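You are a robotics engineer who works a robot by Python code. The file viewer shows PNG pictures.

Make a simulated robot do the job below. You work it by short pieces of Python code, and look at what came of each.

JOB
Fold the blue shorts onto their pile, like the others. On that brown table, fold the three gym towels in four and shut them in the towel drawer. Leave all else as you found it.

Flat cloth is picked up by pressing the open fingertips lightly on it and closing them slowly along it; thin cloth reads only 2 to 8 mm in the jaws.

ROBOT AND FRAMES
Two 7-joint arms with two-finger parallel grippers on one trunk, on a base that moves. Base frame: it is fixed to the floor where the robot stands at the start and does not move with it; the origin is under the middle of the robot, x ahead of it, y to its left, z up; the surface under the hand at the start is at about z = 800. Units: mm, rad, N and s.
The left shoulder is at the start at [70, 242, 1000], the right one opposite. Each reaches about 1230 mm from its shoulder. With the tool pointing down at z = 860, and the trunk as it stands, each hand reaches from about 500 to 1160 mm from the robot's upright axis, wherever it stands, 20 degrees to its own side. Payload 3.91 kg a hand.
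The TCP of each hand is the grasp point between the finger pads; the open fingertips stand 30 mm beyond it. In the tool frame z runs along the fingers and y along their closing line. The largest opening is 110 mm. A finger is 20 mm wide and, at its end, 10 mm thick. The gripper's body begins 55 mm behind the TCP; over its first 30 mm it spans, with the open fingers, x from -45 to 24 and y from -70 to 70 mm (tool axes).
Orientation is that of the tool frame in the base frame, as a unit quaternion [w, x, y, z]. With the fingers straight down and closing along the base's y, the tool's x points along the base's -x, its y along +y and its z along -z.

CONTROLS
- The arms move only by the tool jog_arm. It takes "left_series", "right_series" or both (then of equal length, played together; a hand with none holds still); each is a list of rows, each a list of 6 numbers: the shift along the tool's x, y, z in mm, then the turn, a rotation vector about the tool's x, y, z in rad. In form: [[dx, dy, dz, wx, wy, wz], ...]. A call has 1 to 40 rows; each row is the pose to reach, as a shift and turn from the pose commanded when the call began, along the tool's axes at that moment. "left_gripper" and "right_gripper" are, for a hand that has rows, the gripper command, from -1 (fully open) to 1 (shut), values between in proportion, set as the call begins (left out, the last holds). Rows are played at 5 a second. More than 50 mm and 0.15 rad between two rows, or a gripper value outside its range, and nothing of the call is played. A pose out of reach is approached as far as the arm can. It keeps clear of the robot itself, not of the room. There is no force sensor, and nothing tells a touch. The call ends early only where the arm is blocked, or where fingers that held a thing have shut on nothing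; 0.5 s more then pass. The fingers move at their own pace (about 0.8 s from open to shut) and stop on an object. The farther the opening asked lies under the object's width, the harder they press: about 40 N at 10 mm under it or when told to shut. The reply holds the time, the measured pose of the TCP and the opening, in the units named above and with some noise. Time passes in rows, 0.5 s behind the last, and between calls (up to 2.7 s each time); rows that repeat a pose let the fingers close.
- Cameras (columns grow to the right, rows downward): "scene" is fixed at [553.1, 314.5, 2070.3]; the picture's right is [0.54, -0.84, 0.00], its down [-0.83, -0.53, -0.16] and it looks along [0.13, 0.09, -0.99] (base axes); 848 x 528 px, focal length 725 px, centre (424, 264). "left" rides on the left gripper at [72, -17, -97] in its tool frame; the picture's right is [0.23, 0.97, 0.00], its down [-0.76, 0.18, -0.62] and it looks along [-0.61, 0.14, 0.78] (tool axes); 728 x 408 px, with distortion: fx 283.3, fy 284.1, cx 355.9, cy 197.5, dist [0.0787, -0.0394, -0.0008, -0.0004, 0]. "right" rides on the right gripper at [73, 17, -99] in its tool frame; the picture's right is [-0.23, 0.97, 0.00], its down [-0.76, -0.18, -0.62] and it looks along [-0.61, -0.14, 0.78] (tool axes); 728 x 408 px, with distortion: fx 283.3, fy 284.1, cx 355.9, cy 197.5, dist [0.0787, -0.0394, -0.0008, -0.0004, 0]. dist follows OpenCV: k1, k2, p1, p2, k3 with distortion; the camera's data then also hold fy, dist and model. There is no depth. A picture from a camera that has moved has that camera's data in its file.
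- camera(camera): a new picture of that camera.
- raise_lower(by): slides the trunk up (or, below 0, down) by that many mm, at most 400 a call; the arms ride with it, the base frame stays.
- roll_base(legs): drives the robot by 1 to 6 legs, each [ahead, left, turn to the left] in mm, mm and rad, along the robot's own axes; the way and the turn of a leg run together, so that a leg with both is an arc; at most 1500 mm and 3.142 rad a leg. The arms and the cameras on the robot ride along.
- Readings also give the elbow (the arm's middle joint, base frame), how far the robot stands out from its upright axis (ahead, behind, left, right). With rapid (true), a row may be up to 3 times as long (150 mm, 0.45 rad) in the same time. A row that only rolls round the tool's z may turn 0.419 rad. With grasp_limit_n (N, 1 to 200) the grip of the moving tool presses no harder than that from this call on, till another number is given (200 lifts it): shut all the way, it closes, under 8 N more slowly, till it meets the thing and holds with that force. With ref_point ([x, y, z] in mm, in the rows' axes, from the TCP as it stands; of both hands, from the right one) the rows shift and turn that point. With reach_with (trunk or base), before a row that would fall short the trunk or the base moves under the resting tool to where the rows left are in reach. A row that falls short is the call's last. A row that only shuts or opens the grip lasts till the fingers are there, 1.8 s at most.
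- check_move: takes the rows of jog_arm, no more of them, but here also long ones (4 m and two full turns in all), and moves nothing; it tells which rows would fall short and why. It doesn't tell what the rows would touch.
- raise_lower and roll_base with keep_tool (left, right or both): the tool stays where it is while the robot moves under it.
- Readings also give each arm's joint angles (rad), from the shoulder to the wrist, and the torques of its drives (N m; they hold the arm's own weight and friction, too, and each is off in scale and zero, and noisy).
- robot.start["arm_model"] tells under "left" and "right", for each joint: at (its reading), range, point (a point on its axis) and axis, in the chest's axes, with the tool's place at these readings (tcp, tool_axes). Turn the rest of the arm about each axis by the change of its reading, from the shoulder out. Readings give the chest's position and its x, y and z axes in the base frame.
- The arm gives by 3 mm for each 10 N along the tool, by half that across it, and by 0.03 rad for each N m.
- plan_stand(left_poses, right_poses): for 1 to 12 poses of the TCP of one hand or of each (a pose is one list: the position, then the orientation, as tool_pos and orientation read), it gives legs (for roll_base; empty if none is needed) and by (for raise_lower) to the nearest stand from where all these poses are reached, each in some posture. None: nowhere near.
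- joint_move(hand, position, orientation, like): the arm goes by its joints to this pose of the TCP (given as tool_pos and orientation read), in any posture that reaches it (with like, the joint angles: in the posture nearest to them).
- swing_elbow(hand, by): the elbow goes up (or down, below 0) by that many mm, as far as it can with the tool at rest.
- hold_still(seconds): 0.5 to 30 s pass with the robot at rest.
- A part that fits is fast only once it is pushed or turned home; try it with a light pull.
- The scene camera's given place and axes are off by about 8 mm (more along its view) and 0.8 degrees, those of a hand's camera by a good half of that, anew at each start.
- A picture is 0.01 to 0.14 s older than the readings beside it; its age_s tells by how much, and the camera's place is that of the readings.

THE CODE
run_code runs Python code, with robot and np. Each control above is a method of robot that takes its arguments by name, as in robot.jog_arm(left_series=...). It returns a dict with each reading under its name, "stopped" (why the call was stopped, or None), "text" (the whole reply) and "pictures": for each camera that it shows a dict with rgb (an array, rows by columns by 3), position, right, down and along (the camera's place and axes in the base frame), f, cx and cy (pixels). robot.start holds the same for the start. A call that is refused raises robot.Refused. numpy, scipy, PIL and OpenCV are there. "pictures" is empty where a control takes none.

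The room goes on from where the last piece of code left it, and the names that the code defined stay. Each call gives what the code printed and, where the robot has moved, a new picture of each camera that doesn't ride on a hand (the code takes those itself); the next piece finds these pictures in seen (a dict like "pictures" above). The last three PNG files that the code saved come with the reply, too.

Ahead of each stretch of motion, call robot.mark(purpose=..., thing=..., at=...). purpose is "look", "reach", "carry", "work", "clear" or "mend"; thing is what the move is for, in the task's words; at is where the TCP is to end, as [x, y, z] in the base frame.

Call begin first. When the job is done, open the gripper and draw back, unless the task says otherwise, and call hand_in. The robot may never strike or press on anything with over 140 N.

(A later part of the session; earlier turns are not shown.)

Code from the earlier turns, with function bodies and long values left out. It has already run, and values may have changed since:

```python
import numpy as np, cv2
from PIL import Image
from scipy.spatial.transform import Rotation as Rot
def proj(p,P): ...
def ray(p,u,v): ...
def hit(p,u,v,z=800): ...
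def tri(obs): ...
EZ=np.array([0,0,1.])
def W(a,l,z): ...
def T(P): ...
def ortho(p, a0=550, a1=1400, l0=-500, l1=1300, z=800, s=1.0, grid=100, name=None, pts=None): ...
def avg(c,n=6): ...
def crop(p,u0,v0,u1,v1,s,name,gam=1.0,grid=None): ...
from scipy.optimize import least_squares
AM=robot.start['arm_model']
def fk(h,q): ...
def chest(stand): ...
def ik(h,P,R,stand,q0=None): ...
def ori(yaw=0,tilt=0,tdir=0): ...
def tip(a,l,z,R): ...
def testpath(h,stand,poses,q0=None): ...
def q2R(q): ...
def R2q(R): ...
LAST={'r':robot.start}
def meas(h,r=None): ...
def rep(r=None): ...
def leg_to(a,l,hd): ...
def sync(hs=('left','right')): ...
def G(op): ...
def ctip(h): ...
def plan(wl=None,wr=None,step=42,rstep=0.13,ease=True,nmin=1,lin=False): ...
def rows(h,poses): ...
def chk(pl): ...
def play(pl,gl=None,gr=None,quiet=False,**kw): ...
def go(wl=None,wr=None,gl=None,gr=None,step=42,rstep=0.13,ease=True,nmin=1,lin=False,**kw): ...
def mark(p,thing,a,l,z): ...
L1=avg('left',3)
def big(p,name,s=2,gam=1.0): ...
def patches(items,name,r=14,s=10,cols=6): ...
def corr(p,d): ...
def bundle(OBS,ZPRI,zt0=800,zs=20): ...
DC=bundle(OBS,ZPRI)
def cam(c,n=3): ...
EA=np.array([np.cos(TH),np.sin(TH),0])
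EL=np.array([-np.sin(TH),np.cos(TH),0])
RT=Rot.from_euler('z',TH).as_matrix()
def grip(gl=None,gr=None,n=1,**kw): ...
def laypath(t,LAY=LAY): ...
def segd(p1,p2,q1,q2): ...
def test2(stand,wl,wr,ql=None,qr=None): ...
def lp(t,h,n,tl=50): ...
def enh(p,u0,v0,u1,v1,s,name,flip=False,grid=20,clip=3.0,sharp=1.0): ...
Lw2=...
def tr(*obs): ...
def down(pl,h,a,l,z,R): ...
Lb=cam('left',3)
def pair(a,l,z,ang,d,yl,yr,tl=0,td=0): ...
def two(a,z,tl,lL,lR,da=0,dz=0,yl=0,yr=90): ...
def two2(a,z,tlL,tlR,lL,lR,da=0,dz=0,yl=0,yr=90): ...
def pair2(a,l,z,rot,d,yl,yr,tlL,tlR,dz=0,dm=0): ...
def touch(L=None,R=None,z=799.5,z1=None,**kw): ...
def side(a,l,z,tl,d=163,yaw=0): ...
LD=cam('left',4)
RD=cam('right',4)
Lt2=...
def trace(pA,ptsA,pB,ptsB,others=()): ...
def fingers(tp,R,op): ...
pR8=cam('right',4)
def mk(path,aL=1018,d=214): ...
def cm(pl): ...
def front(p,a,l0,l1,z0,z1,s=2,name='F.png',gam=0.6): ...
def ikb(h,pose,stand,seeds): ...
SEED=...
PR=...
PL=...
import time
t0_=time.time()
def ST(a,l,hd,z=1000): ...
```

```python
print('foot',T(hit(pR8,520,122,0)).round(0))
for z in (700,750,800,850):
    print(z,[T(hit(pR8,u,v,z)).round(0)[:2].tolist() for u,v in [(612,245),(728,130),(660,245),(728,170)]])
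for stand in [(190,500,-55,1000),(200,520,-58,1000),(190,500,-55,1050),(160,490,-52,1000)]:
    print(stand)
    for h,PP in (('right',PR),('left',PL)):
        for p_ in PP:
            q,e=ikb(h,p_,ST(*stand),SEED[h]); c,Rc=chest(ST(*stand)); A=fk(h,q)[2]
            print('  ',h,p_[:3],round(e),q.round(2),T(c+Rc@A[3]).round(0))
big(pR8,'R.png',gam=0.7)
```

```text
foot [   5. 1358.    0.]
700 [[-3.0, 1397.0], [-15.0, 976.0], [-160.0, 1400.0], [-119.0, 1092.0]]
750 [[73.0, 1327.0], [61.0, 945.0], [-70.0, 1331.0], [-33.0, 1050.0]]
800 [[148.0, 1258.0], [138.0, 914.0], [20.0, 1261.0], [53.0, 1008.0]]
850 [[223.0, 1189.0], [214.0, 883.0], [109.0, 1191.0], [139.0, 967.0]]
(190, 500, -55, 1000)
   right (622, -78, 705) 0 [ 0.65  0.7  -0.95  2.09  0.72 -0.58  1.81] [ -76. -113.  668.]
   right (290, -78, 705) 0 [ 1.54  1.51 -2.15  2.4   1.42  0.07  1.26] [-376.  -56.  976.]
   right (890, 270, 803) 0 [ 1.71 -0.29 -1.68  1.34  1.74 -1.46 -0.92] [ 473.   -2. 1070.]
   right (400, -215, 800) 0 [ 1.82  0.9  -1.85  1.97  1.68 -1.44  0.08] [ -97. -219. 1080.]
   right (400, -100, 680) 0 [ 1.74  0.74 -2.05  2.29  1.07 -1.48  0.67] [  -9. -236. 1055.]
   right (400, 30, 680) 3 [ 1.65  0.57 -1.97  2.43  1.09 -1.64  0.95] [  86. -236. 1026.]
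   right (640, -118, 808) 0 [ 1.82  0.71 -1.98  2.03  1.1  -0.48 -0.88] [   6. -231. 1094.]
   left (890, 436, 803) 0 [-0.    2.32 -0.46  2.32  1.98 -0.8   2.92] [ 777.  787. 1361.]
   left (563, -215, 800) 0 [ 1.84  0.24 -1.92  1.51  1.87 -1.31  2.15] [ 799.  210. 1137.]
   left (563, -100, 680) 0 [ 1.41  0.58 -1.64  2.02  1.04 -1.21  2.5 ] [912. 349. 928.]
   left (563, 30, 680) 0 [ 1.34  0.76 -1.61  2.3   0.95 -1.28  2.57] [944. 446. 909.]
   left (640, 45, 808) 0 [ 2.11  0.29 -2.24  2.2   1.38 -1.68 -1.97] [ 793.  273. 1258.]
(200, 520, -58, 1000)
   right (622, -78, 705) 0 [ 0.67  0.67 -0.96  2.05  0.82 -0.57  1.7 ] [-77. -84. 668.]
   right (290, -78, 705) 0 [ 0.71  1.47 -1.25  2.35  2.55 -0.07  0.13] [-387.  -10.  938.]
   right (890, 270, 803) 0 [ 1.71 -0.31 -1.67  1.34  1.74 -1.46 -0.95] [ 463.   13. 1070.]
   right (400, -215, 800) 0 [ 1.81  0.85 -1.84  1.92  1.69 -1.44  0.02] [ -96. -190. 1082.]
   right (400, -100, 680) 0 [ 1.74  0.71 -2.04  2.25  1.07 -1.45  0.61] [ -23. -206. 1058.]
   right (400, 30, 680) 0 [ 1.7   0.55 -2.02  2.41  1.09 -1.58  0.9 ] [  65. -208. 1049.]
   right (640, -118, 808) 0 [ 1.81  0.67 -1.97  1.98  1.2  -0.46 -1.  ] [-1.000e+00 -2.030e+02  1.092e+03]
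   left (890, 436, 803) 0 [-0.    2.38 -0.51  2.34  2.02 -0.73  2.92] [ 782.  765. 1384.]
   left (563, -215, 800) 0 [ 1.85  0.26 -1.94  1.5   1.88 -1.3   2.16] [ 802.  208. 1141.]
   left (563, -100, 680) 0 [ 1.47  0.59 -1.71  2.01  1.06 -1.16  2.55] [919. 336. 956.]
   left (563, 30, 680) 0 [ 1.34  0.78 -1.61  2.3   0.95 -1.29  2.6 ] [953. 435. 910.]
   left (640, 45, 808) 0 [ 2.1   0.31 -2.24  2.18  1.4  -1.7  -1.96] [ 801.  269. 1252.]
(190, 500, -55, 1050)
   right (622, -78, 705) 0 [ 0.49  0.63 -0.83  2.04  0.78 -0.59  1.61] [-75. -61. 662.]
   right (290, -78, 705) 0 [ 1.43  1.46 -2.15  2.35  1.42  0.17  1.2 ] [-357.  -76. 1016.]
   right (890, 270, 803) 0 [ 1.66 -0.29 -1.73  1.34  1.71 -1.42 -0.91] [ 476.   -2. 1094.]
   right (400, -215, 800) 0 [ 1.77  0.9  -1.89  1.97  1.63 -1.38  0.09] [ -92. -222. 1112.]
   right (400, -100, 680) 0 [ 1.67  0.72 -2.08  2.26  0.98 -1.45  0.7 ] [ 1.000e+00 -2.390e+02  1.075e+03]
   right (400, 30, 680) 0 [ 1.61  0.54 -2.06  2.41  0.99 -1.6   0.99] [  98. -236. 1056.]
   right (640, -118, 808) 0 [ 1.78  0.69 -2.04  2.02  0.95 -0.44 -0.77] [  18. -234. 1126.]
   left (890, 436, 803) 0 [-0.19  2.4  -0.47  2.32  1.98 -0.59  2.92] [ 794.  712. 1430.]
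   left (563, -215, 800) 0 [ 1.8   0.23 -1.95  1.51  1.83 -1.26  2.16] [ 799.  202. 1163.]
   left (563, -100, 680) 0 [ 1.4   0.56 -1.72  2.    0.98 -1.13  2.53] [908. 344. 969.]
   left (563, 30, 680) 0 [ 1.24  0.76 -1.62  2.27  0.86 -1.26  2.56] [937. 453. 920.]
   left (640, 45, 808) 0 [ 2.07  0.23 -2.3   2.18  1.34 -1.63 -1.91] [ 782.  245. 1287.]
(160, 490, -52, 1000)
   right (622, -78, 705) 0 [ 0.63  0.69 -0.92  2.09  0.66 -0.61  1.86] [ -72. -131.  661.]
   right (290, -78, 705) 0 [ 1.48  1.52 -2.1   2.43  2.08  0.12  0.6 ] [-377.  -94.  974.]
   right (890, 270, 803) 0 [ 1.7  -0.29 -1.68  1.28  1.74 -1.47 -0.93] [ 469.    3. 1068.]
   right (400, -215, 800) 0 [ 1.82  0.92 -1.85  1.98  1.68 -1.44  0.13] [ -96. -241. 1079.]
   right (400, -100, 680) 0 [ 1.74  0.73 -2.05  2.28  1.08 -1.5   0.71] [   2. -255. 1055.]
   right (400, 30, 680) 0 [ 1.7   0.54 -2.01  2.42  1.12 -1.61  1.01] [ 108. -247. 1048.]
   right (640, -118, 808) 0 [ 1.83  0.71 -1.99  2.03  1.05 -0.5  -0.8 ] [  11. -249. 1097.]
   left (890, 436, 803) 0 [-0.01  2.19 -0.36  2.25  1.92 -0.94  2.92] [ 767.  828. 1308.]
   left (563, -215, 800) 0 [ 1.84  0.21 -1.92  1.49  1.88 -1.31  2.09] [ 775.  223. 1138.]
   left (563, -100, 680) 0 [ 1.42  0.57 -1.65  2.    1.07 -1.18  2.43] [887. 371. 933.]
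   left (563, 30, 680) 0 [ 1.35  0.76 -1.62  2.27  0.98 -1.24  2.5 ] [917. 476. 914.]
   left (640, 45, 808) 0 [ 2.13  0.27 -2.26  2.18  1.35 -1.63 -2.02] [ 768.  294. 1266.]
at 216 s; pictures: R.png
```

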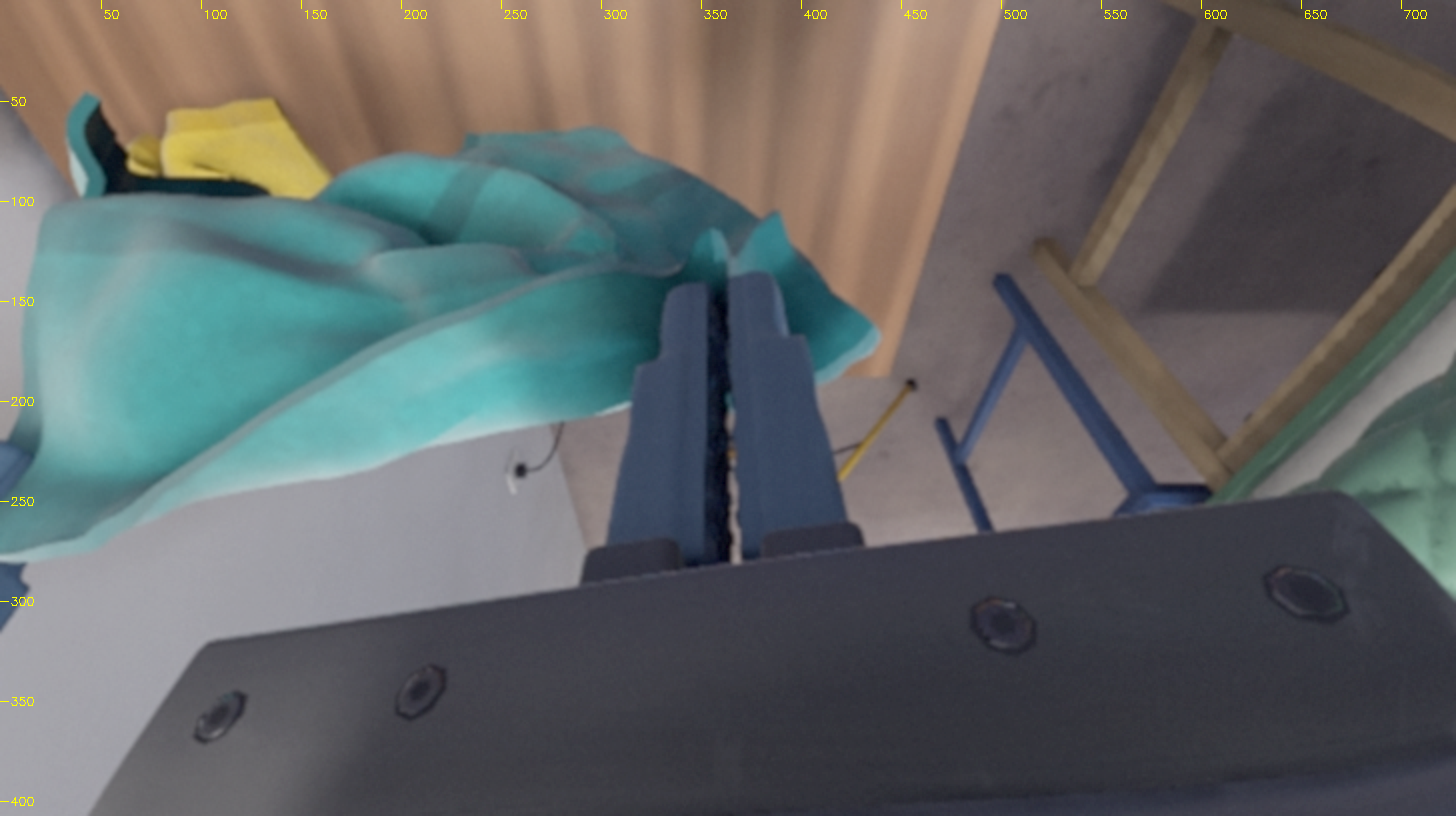

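```python
for k,q in list(globals().items()):
    if isinstance(q,dict) and 'rgb' in q and q['rgb'].shape[1]==728:
        print(k,T(q['position']).round(0),(RT.T@q['along']).round(2),(RT.T@q['right']).round(2))
```

```text
p [ 663.   84. 1011.] [ 0.13  0.61 -0.78] [-0.98  0.21 -0.  ]
L0 [ 705.  420. 1065.] [ 0.62 -0.07 -0.78] [0.12 0.99 0.  ]
R0 [ 559. -117. 1121.] [ 0.52 -0.34 -0.78] [ 0.55  0.84 -0.  ]
L1 [ 772.  663. 1008.] [ 0.16 -0.61 -0.78] [ 0.97  0.25 -0.  ]
Lc [ 770.  664. 1016.] [ 0.16 -0.61 -0.78] [ 0.97  0.26 -0.01]
Lhigh [ 804.  339. 1215.] [ 0.61  0.14 -0.78] [-0.23  0.97 -0.01]
La [1071.  867. 1014.] [ 0.17  0.2  -0.96] [-0.49  0.87  0.09]
Ra [ 575. -174.  995.] [ 0.3   0.61 -0.73] [-0.95  0.23 -0.2 ]
Lw [ 627.  816. 1120.] [ 0.61  0.14 -0.78] [-0.23  0.97 -0.  ]
Rw [ 731.  414. 1087.] [ 0.61 -0.14 -0.78] [0.23 0.97 0.  ]
Lw2 [ 847.  950. 1026.] [-0.02 -0.62 -0.78] [ 1.   -0.03 -0.01]
Rw2 [ 647.  664. 1007.] [ 0.59  0.22 -0.78] [-0.34  0.94  0.  ]
Lb [853. 937. 942.] [-0.   -0.62 -0.78] [ 1.    0.01 -0.01]
Lc_ [869. 940. 978.] [ 0.   -0.62 -0.78] [ 1.    0.01 -0.  ]
Rb [ 969.  263. 1369.] [ 0.53  0.61 -0.59] [-0.83  0.23 -0.51]
LD [544. 124. 929.] [ 0.49 -0.61 -0.63] [0.86 0.23 0.45]
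RD [ 558. -179.  915.] [ 0.49  0.61 -0.63] [-0.86  0.23 -0.46]
Lt [ 842.  860. 1100.] [ 0.61  0.14 -0.78] [-0.23  0.97 -0.  ]
Rt [ 949.  593. 1047.] [ 0.14  0.61 -0.78] [-0.97  0.23  0.  ]
Lt2 [1049.  915. 1075.] [ 0.14 -0.39 -0.91] [0.97 0.22 0.06]
Rt2 [931. 709. 997.] [-0.21  0.59 -0.78] [-0.94 -0.34  0.  ]
pL [1071.  867. 1014.] [ 0.17  0.2  -0.96] [-0.49  0.87  0.09]
pR [940. 715. 967.] [-0.28  0.56 -0.78] [-0.89 -0.45  0.  ]
pL2 [1060.  866.  980.] [ 0.17  0.2  -0.96] [-0.49  0.87  0.09]
pR2 [939. 714. 923.] [-0.27  0.56 -0.78] [-0.89 -0.45 -0.01]
pL3 [1060.  866.  980.] [ 0.17  0.2  -0.96] [-0.49  0.87  0.09]
pL4 [1060.  866.  980.] [ 0.17  0.2  -0.96] [-0.49  0.87  0.09]
pR4 [941. 714. 924.] [-0.28  0.56 -0.78] [-0.89 -0.45 -0.  ]
pL5 [1041.  851.  987.] [ 0.17  0.2  -0.96] [-0.49  0.87  0.09]
pL6 [1045.  851.  992.] [ 0.17  0.2  -0.97] [-0.49  0.87  0.09]
pR6 [940. 714. 924.] [-0.28  0.56 -0.78] [-0.89 -0.45 -0.  ]
pL7 [1046.  850. 1048.] [ 0.17  0.2  -0.97] [-0.49  0.87  0.09]
pR7 [940. 714. 997.] [-0.28  0.56 -0.78] [-0.89 -0.45  0.  ]
pL8 [ 957.  750. 1282.] [ 0.54  0.13 -0.83] [-0.33  0.94 -0.07]
pR8 [ 826.  634. 1249.] [-0.01  0.7  -0.72] [-1.   -0.    0.02]
pL9 [926. 163. 920.] [ 0.61  0.55 -0.57] [-0.23  0.81  0.54]
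pR9 [711. 184. 910.] [ 0.61  0.44 -0.66] [0.22 0.7  0.68]
pL10 [930. 431. 926.] [ 0.6   0.54 -0.59] [-0.23  0.83  0.51]
pR10 [795. 398. 895.] [ 0.12  0.88 -0.45] [-0.98  0.17  0.08]
pL11 [929. 428. 931.] [ 0.61  0.54 -0.59] [-0.23  0.83  0.51]
pR11 [795. 398. 895.] [ 0.12  0.88 -0.45] [-0.98  0.17  0.08]
pYL [ 916.  635. 1374.] [ 0.71  0.14 -0.69] [-0.23  0.97 -0.04]
at 216 s; pictures: none, as the robot has not moved
```

```python
def over(p,name,pts):
    q=dict(p); im=p['rgb'].copy()
    for P_ in pts:
        u,v=proj(p,W(*P_)); 
        if abs(u)<2000: cv2.circle(im,(int(u),int(v)),3,(255,0,0),-1)
    q['rgb']=im; big(q,name,gam=0.7)
pts=[(a,l,z) for a,l in [(-380,-60),(-380,-300),(-200,-300)] for z in (0,300,600,950)]
over(L1,'L.png',pts); over(Lw2,'R.png',pts); over(Lt2,'S.png',pts)
```

```text
at 216 s; pictures: L.png, R.png, S.png
```

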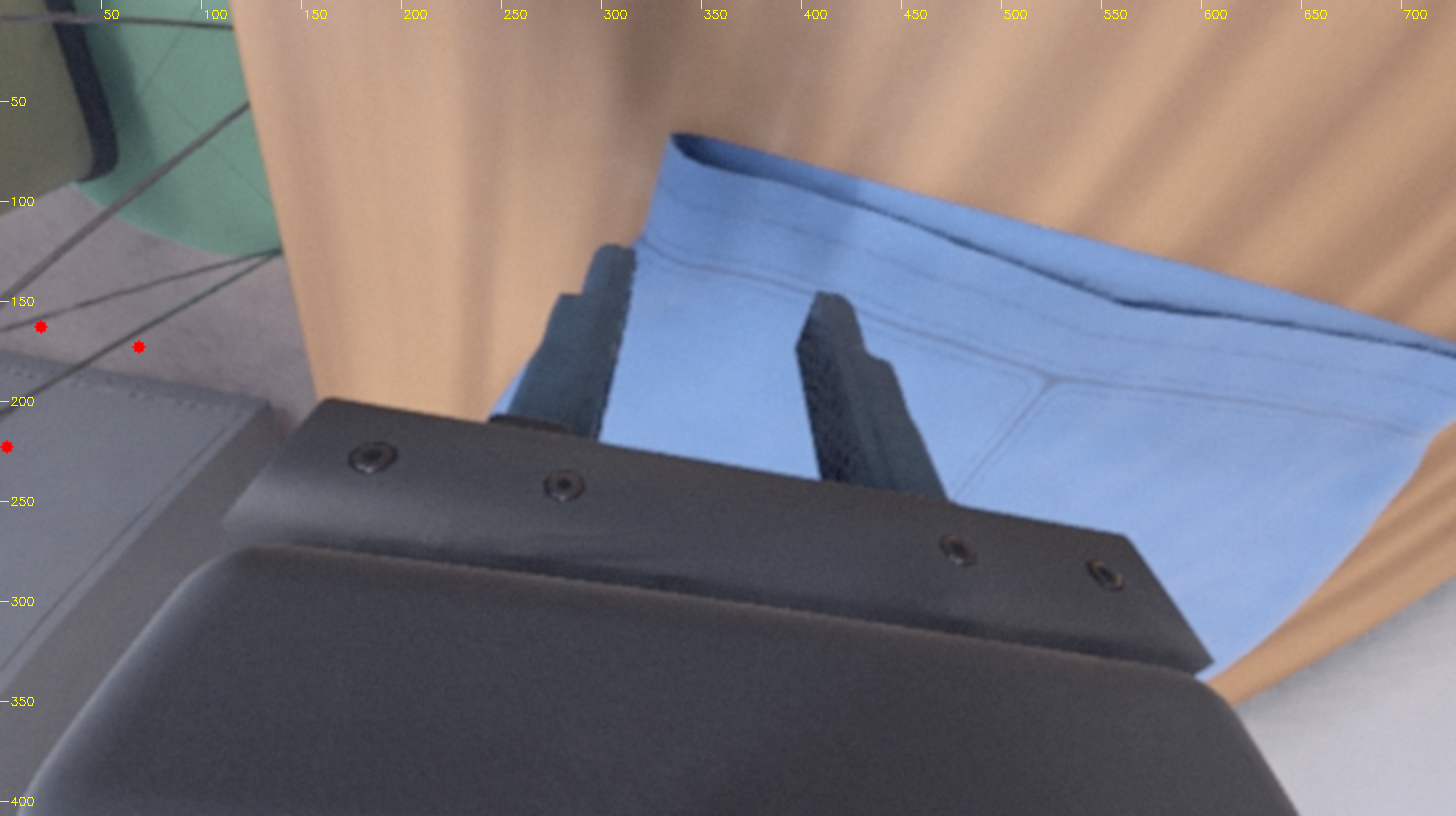

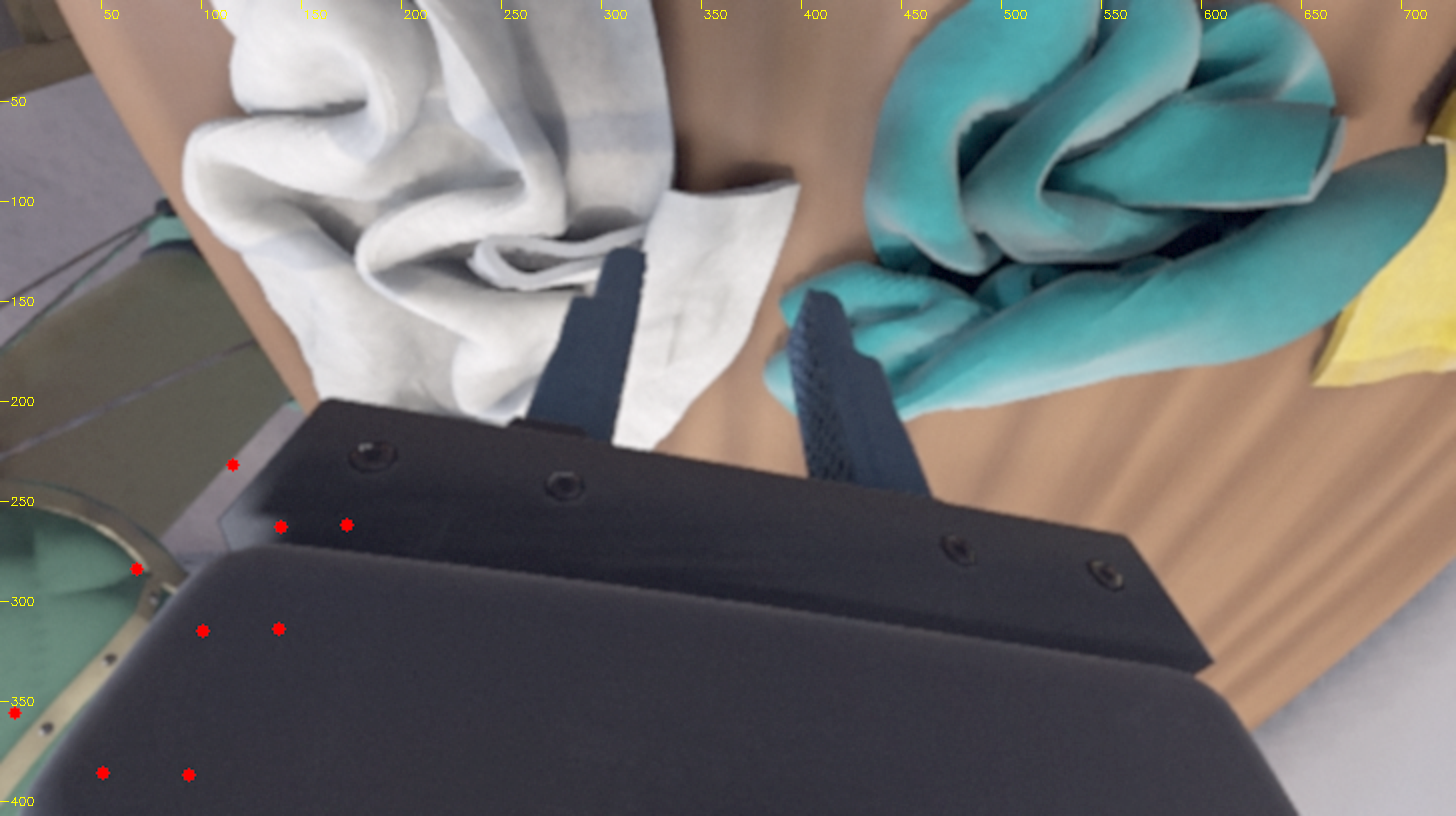

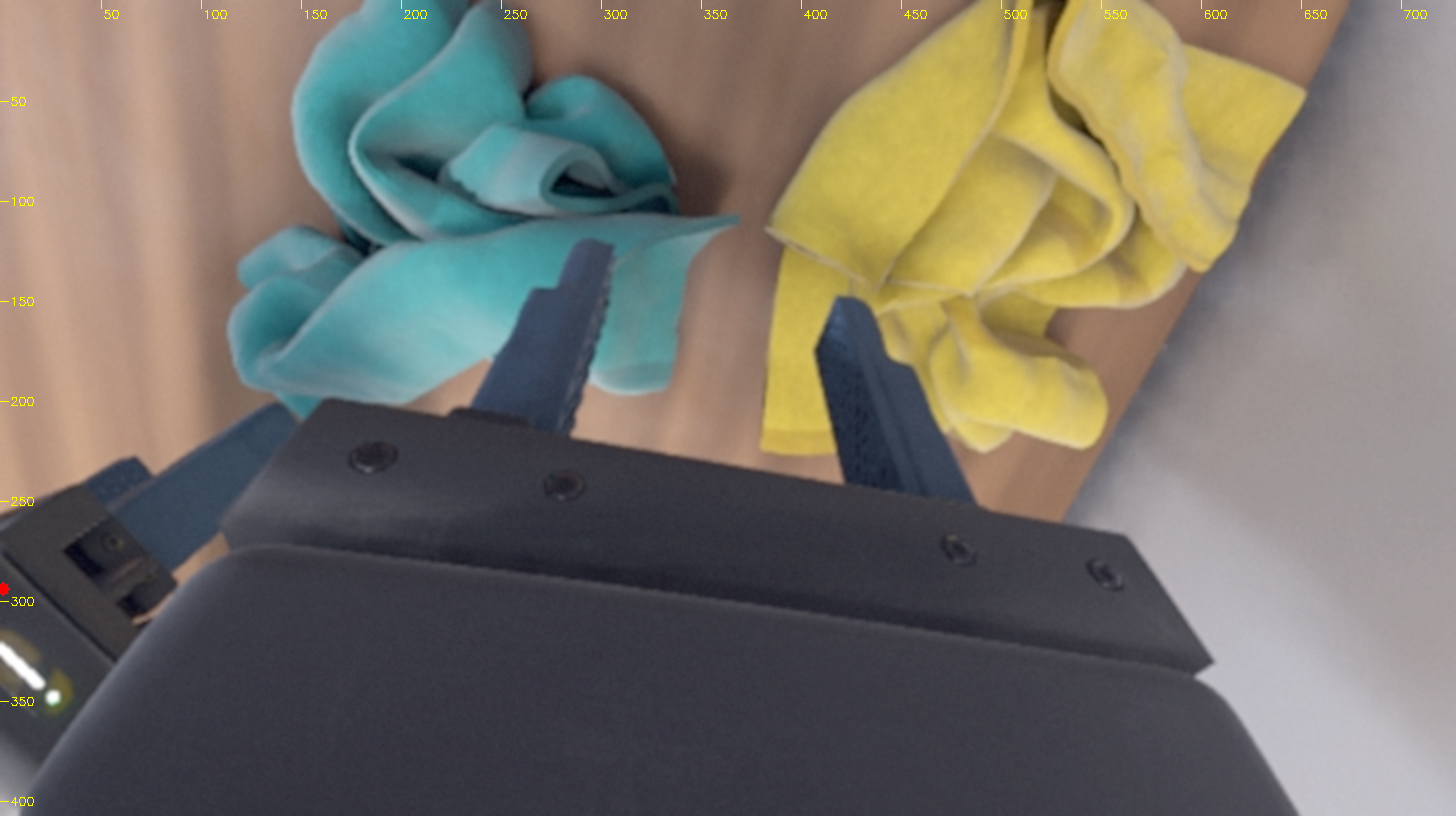

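```python
Lcc=corr(L1,DC['L'])
for uv in [(0,177),(60,188),(133,200),(140,215)]: print(uv,T(hit(Lcc,*uv,0)).round(0),T(hit(Lcc,*uv,60)).round(0))
enh(L1,0,120,200,408,4,'L.png',clip=2)
print(T(hit(Lcc,0,335,0)))
for z in (400,600,800): print(z,proj(Lcc,W(0,-420,z)).round(0))
big(Lb,'R.png',gam=0.7)
```

```text
(0, 177) [-518. -421.    0.] [-442. -357.   60.]
(60, 188) [-279. -416.   -0.] [-217. -352.   60.]
(133, 200) [   9. -407.    0.] [  54. -343.   60.]
(140, 215) [  22. -498.    0.] [  66. -429.   60.]
[-1242.25557045 -2097.71911724     0.        ]
400 [ 60. 276.]
600 [ 11. 331.]
800 [283656.    393.]
at 216 s; pictures: L.png, R.png
```

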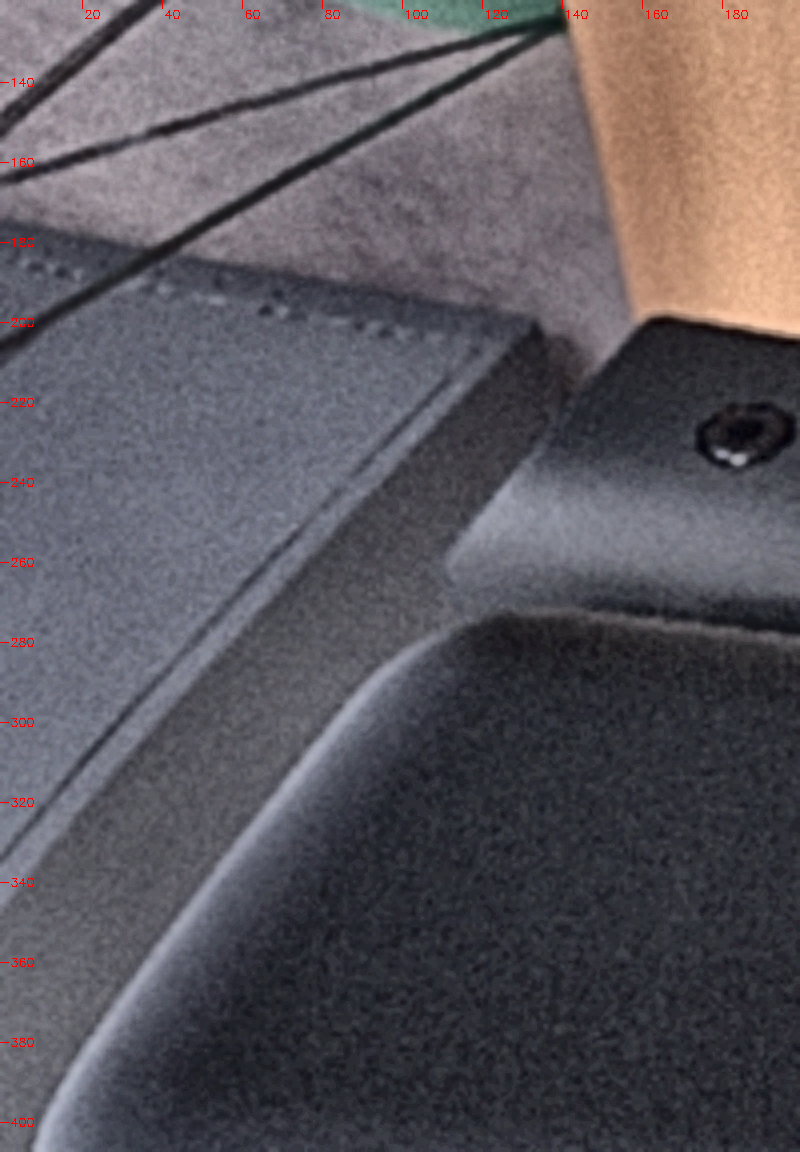

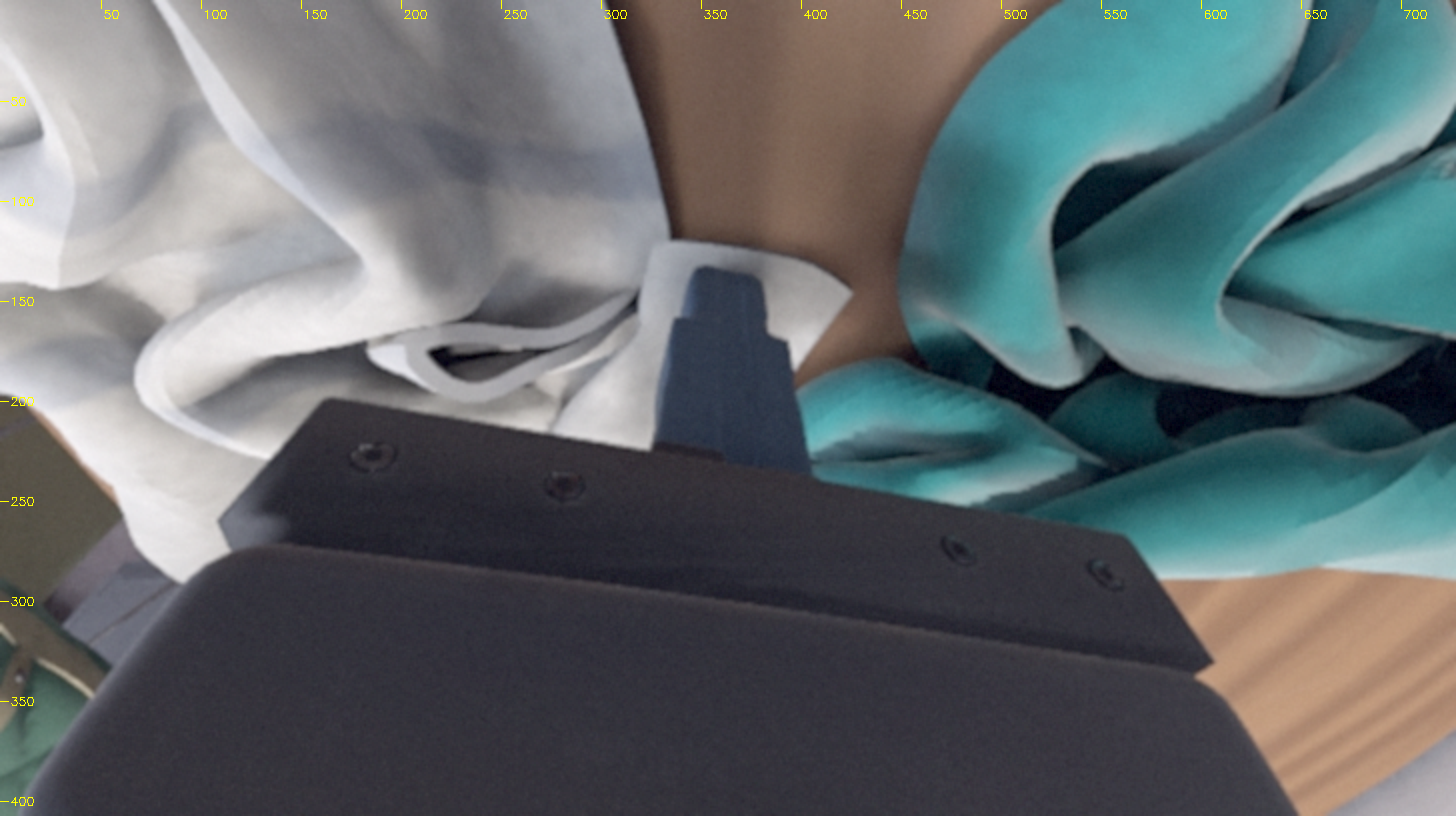

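```python
mark('reach','towel drawer',560,-78,725)
lg=leg_to(190,500,-55); print(lg)
LAST['r']=robot.roll_base(legs=[lg],keep_tool='left'); sync(); rep(); print(LAST['r']['stopped'])
pR=cam('right',3); big(pR,'R.png',gam=0.7)
```

```text
[-14.25852270948667, 26.99976824339754, -0.971119908946021]
t=224.0 stopped=None
 left: tip [995.7 224.4 880.9] open 20.0 q [ 2.12  1.1  -2.11  1.78  1.79 -1.83  1.56] elb [ 950.  653. 1128.] err [0. 0. 0.]
 right: tip [ 311.4 -123.3  879.5] open 19.8 q [ 1.73  1.32 -1.61  2.23  2.04 -1.17  0.87] elb [-290. -132. 1028.] err [0. 0. 0.]
 base [186. 502.] hd -54.9 chestz 1000.6
None
at 224 s; pictures: scene, R.png
```

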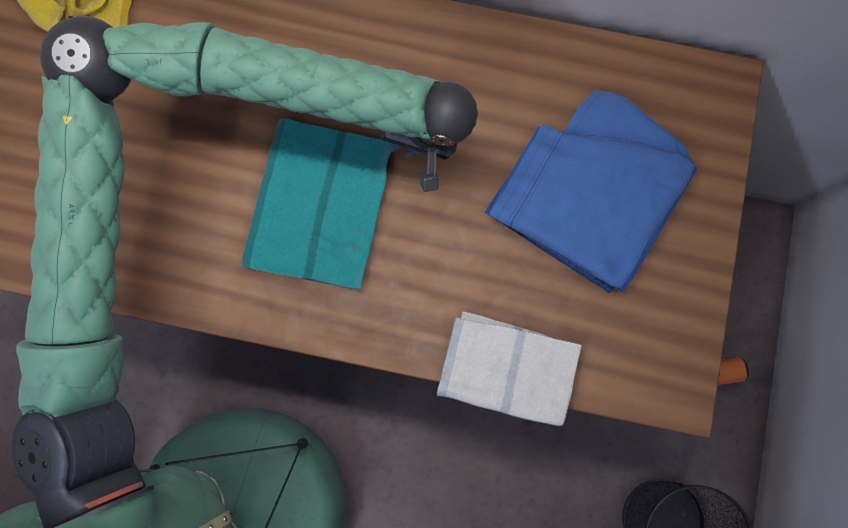

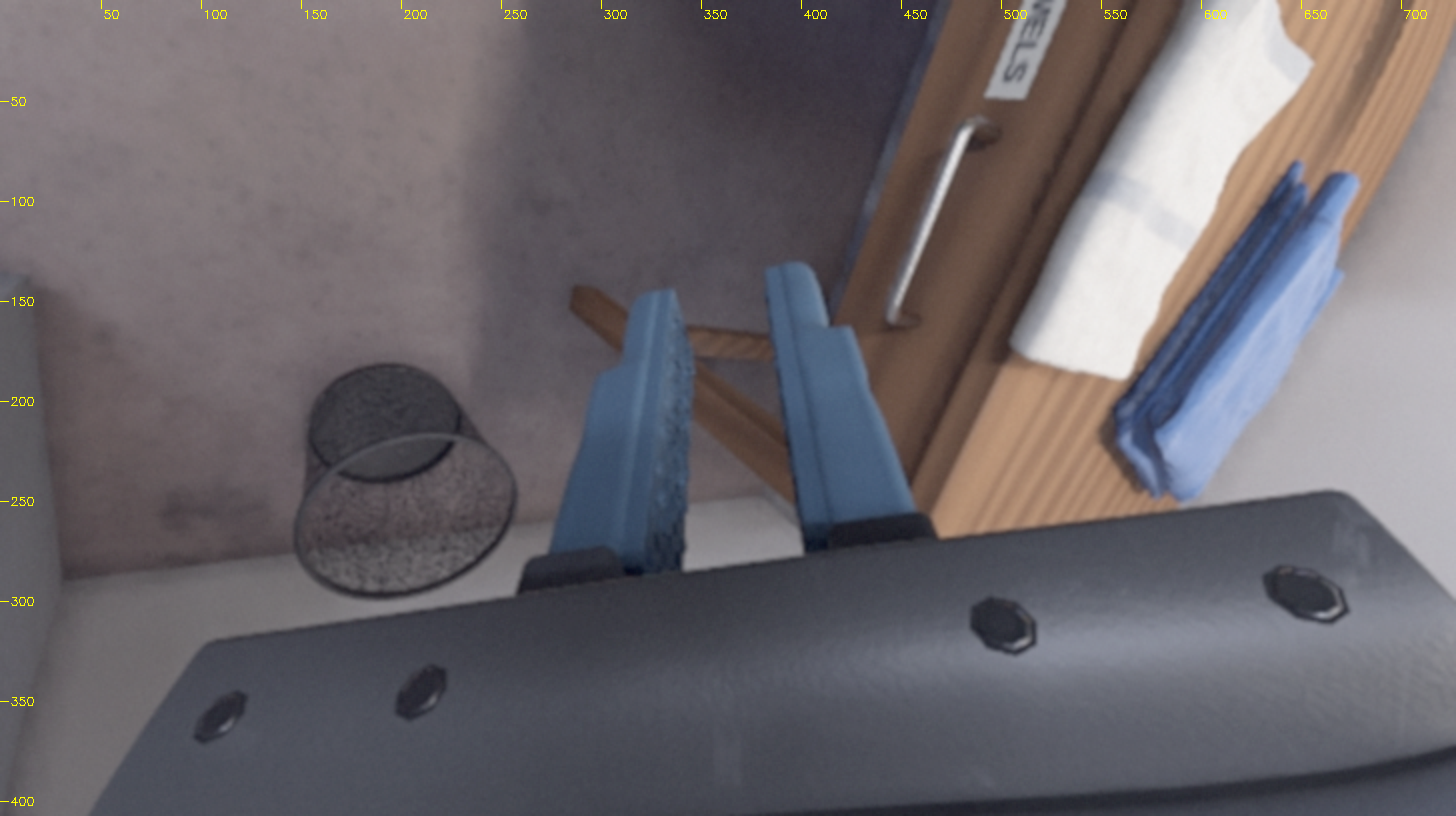

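```python
print(proj(pR,W(603,-14,712)),proj(pR,W(603,-142,712)),proj(pR,W(641,-7,715)),proj(pR,W(641,-149,715)))
enh(pR,400,20,560,200,6,'R.png',grid=10,clip=2)
front(pR,641,-420,200,560,830,name='L.png')
pS=cam('scene',4); ortho(pS,550,1100,-200,550,z=807,s=2,grid=50,name='S.png'); pST=pS
```

```text
[481.43656311  66.98405148] [445.23602775 156.54814094] [499.48779766  69.69570063] [459.3341602  163.85306948]
at 224 s; pictures: R.png, L.png, S.png
```

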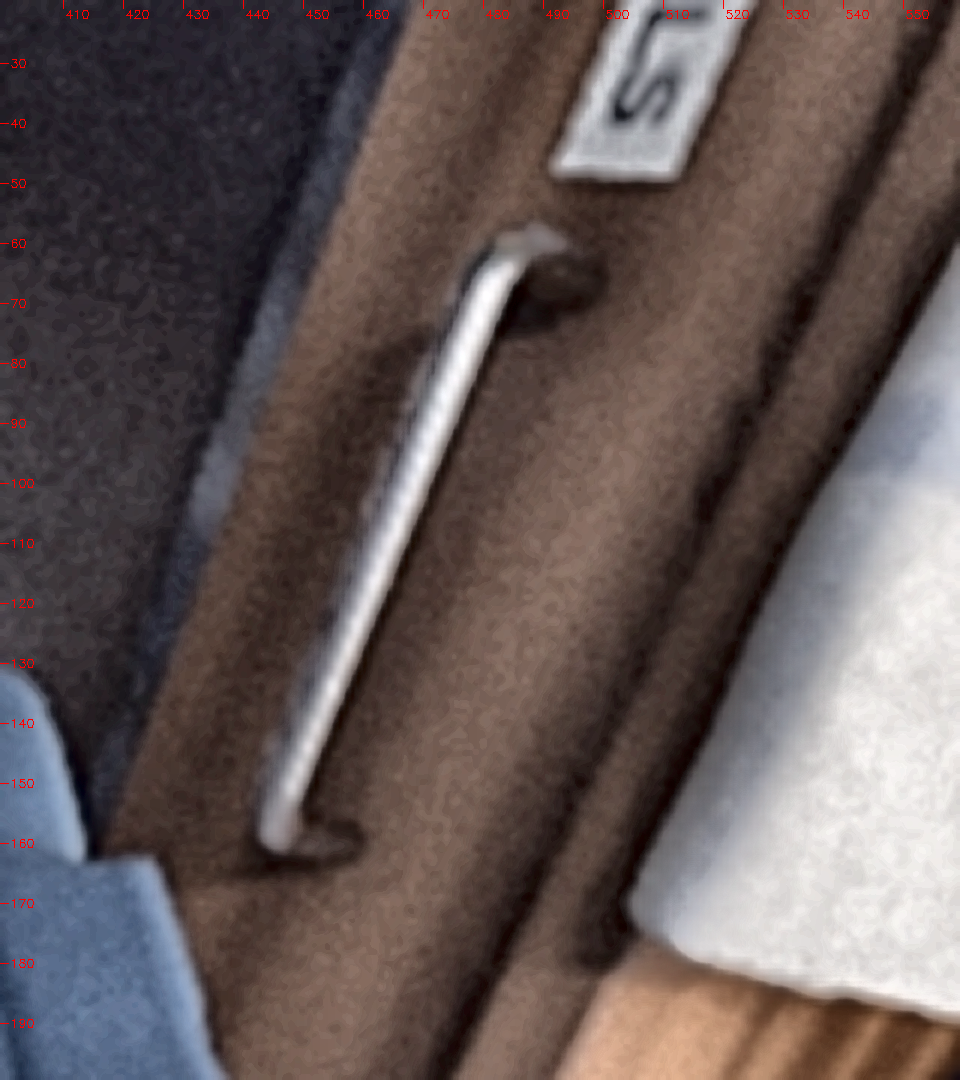

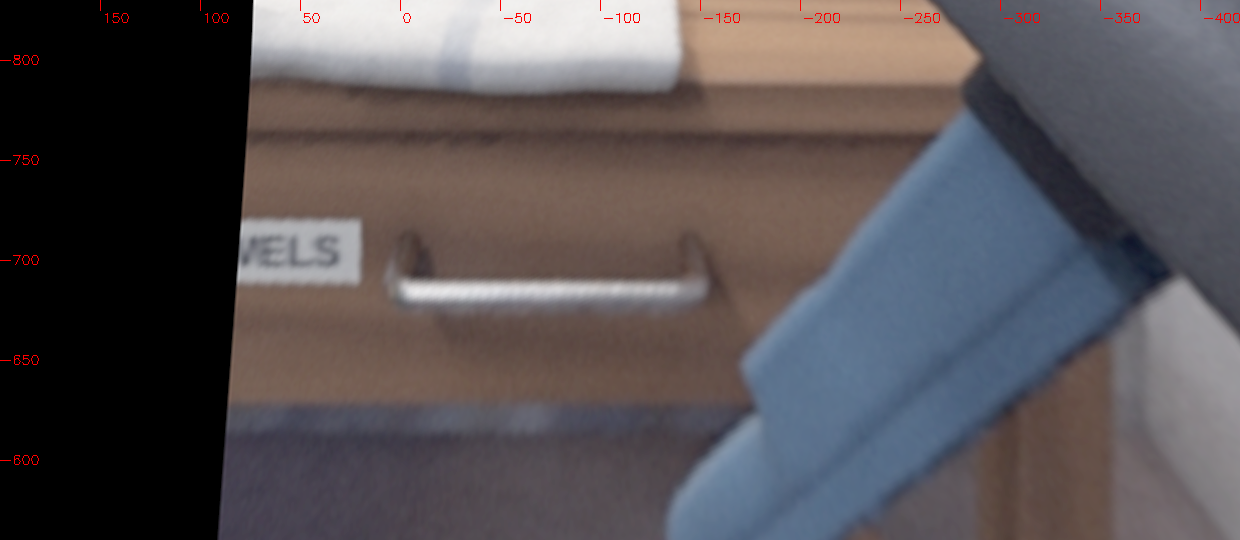

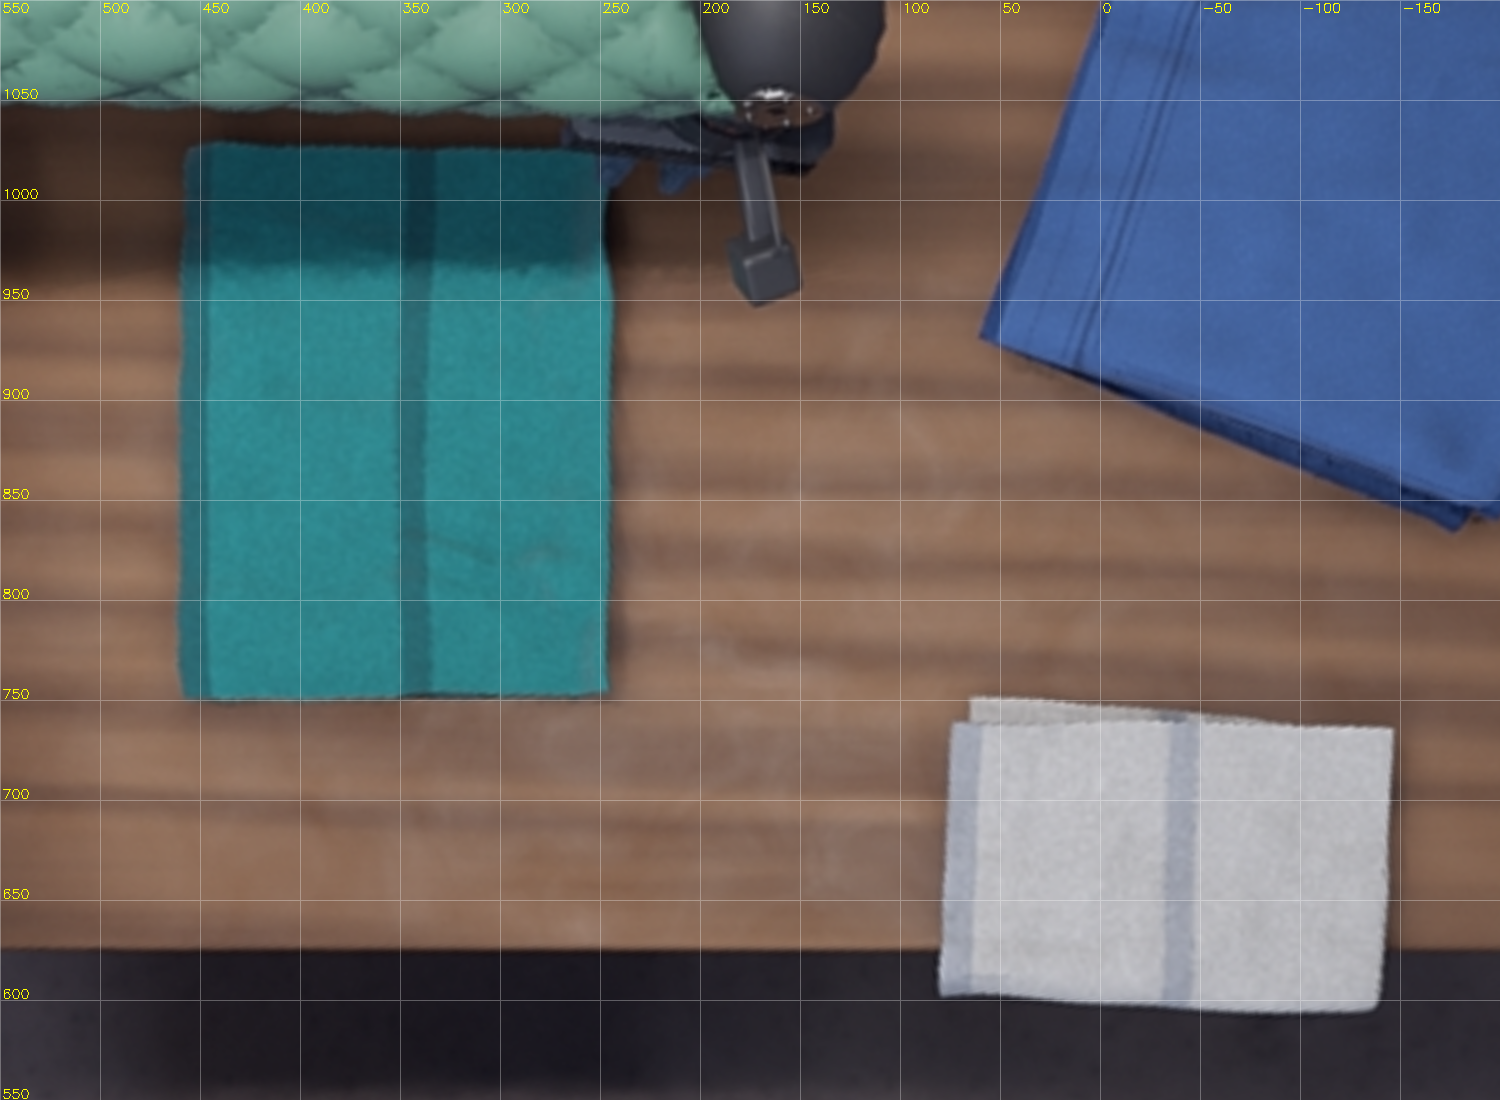

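```python
RH=ori(-90,75,0); zt=RT.T@RH[:,2]; bar=np.array([603,-76,710.0])
tH=bar+20*zt; pre=bar-35*zt; print(tH,pre)
wr=[(430,-95,790,ori(-78,58,10)),(520,-77,737,RH),(*pre,RH)]
wl=[(960,300,900,ori(-35,10,90)),(910,400,895,ori(-75,2,90)),(890,436,880,ori(-90))]
pl=plan(wl,wr); t=cm(pl); print(len(pl['left']),t)
if 'every row' in t:
    mark('reach','towel drawer',*pre)
    play(pl,gl=56,gr=42)
    pR2=cam('right',3); big(pR2,'R.png',gam=0.8)
    print(proj(pR2,W(603,-14,710)),proj(pR2,W(603,-76,710)),proj(pR2,W(603,-142,710)))
```

```text
[622.31851653 -76.         704.8236191 ] [569.19259608 -76.         719.05866658]
14 every row is in reach
t=228.0 stopped=None
 left: tip [888.5 434.4 879.2] open 55.9 q [ 2.25  1.72 -1.94  2.31  1.7  -1.85  0.02] elb [854. 916. 960.] err [-1.4 -1.7 -0.8]
 right: tip [567.6 -78.2 718.6] open 41.9 q [ 0.88  0.92 -1.25  2.2   0.41 -0.38  2.29] elb [-141. -162.  781.] err [-1.5 -2.1 -0.4]
 base [186. 502.] hd -54.9 chestz 997.7
[333.29607738 -10.80523808] [363.16976449 124.53066655] [382.1979351  209.57574361]
at 228 s; pictures: scene, R.png
```

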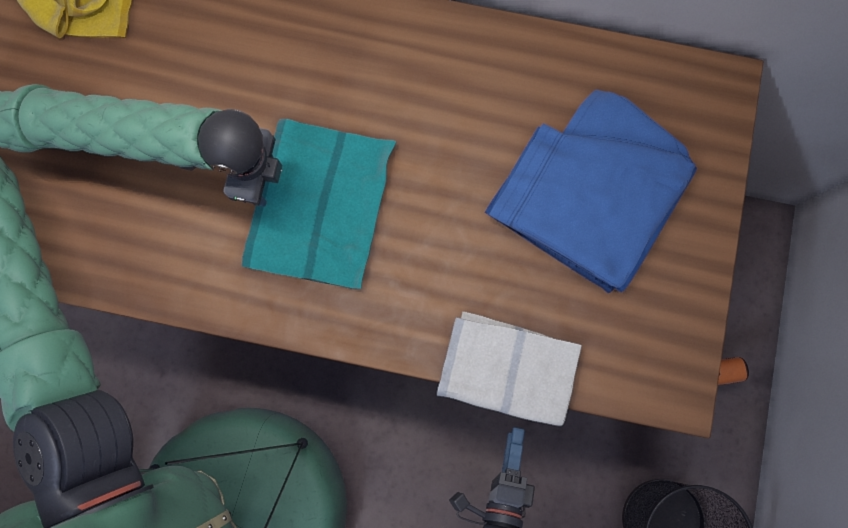

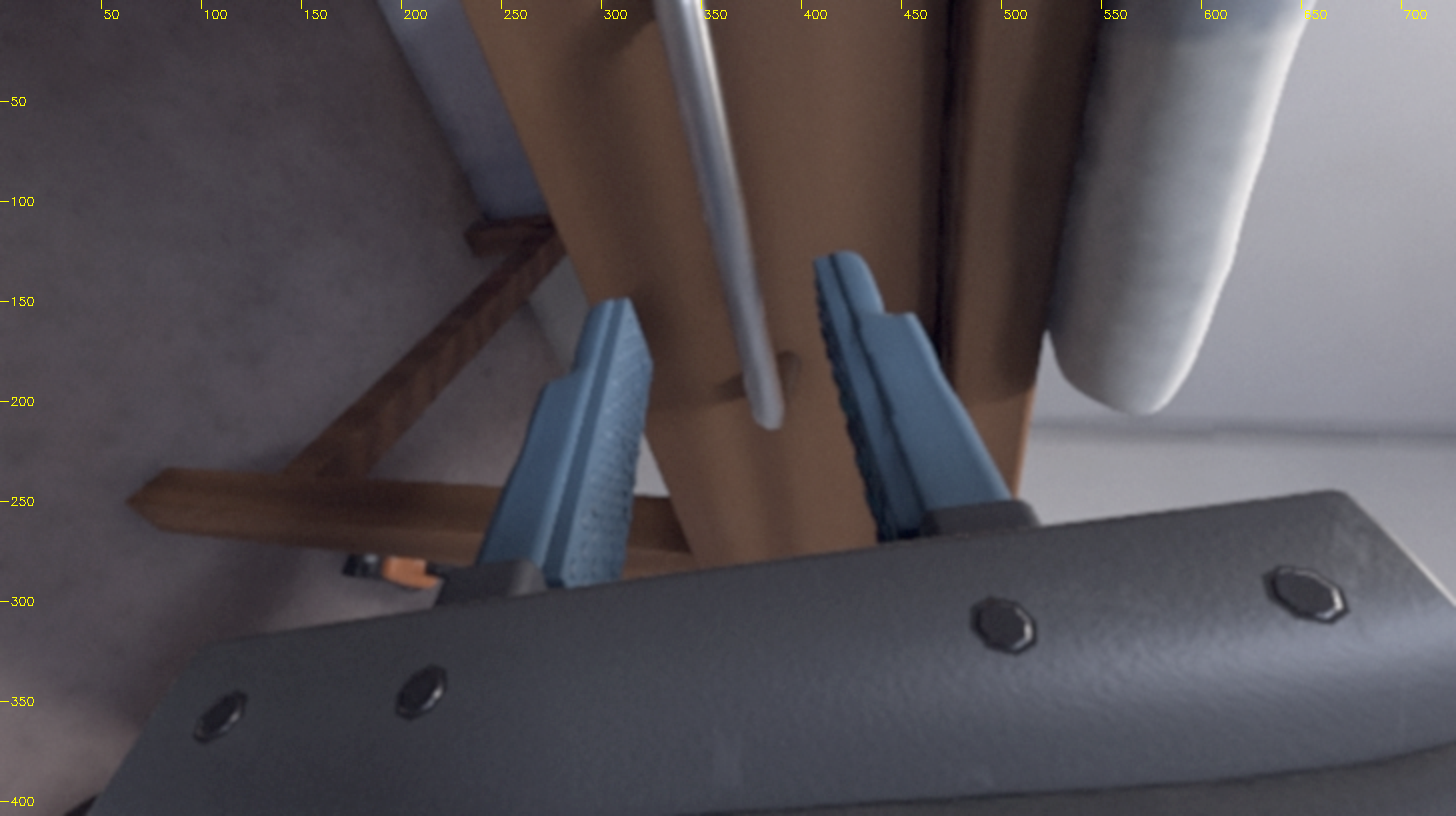

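```python
tH=np.array([623.5,-76,705.5])
mark('reach','towel drawer',*tH)
go(None,[(*tH,RH)],step=30,ease=False,quiet=True)
grip(gr=0,grasp_limit_n=200)
for d in (250,320,380):
    pl=plan(None,[(tH[0]-d,tH[1],tH[2],RH)],step=30); print(d,cm(pl))
pR2=cam('right',3); big(pR2,'R.png',gam=0.8)
```

```text
t=229.5 stopped=None
 left: tip [888.2 434.6 879.5] open 55.9 q [ 2.24  1.72 -1.94  2.31  1.7  -1.85  0.02] elb [853. 917. 962.] err [-1.7 -1.5 -0.5]
 right: tip [622.4 -78.5 706.8] open 11.7 q [ 0.9   0.81 -1.27  2.1   0.39 -0.4   2.28] elb [ -85. -169.  762.] err [-1.1 -2.4  1.3]
 base [186. 502.] hd -54.9 chestz 1000.0
250 every row is in reach
320 every row is in reach
380 every row is in reach
at 230 s; pictures: scene, R.png
```

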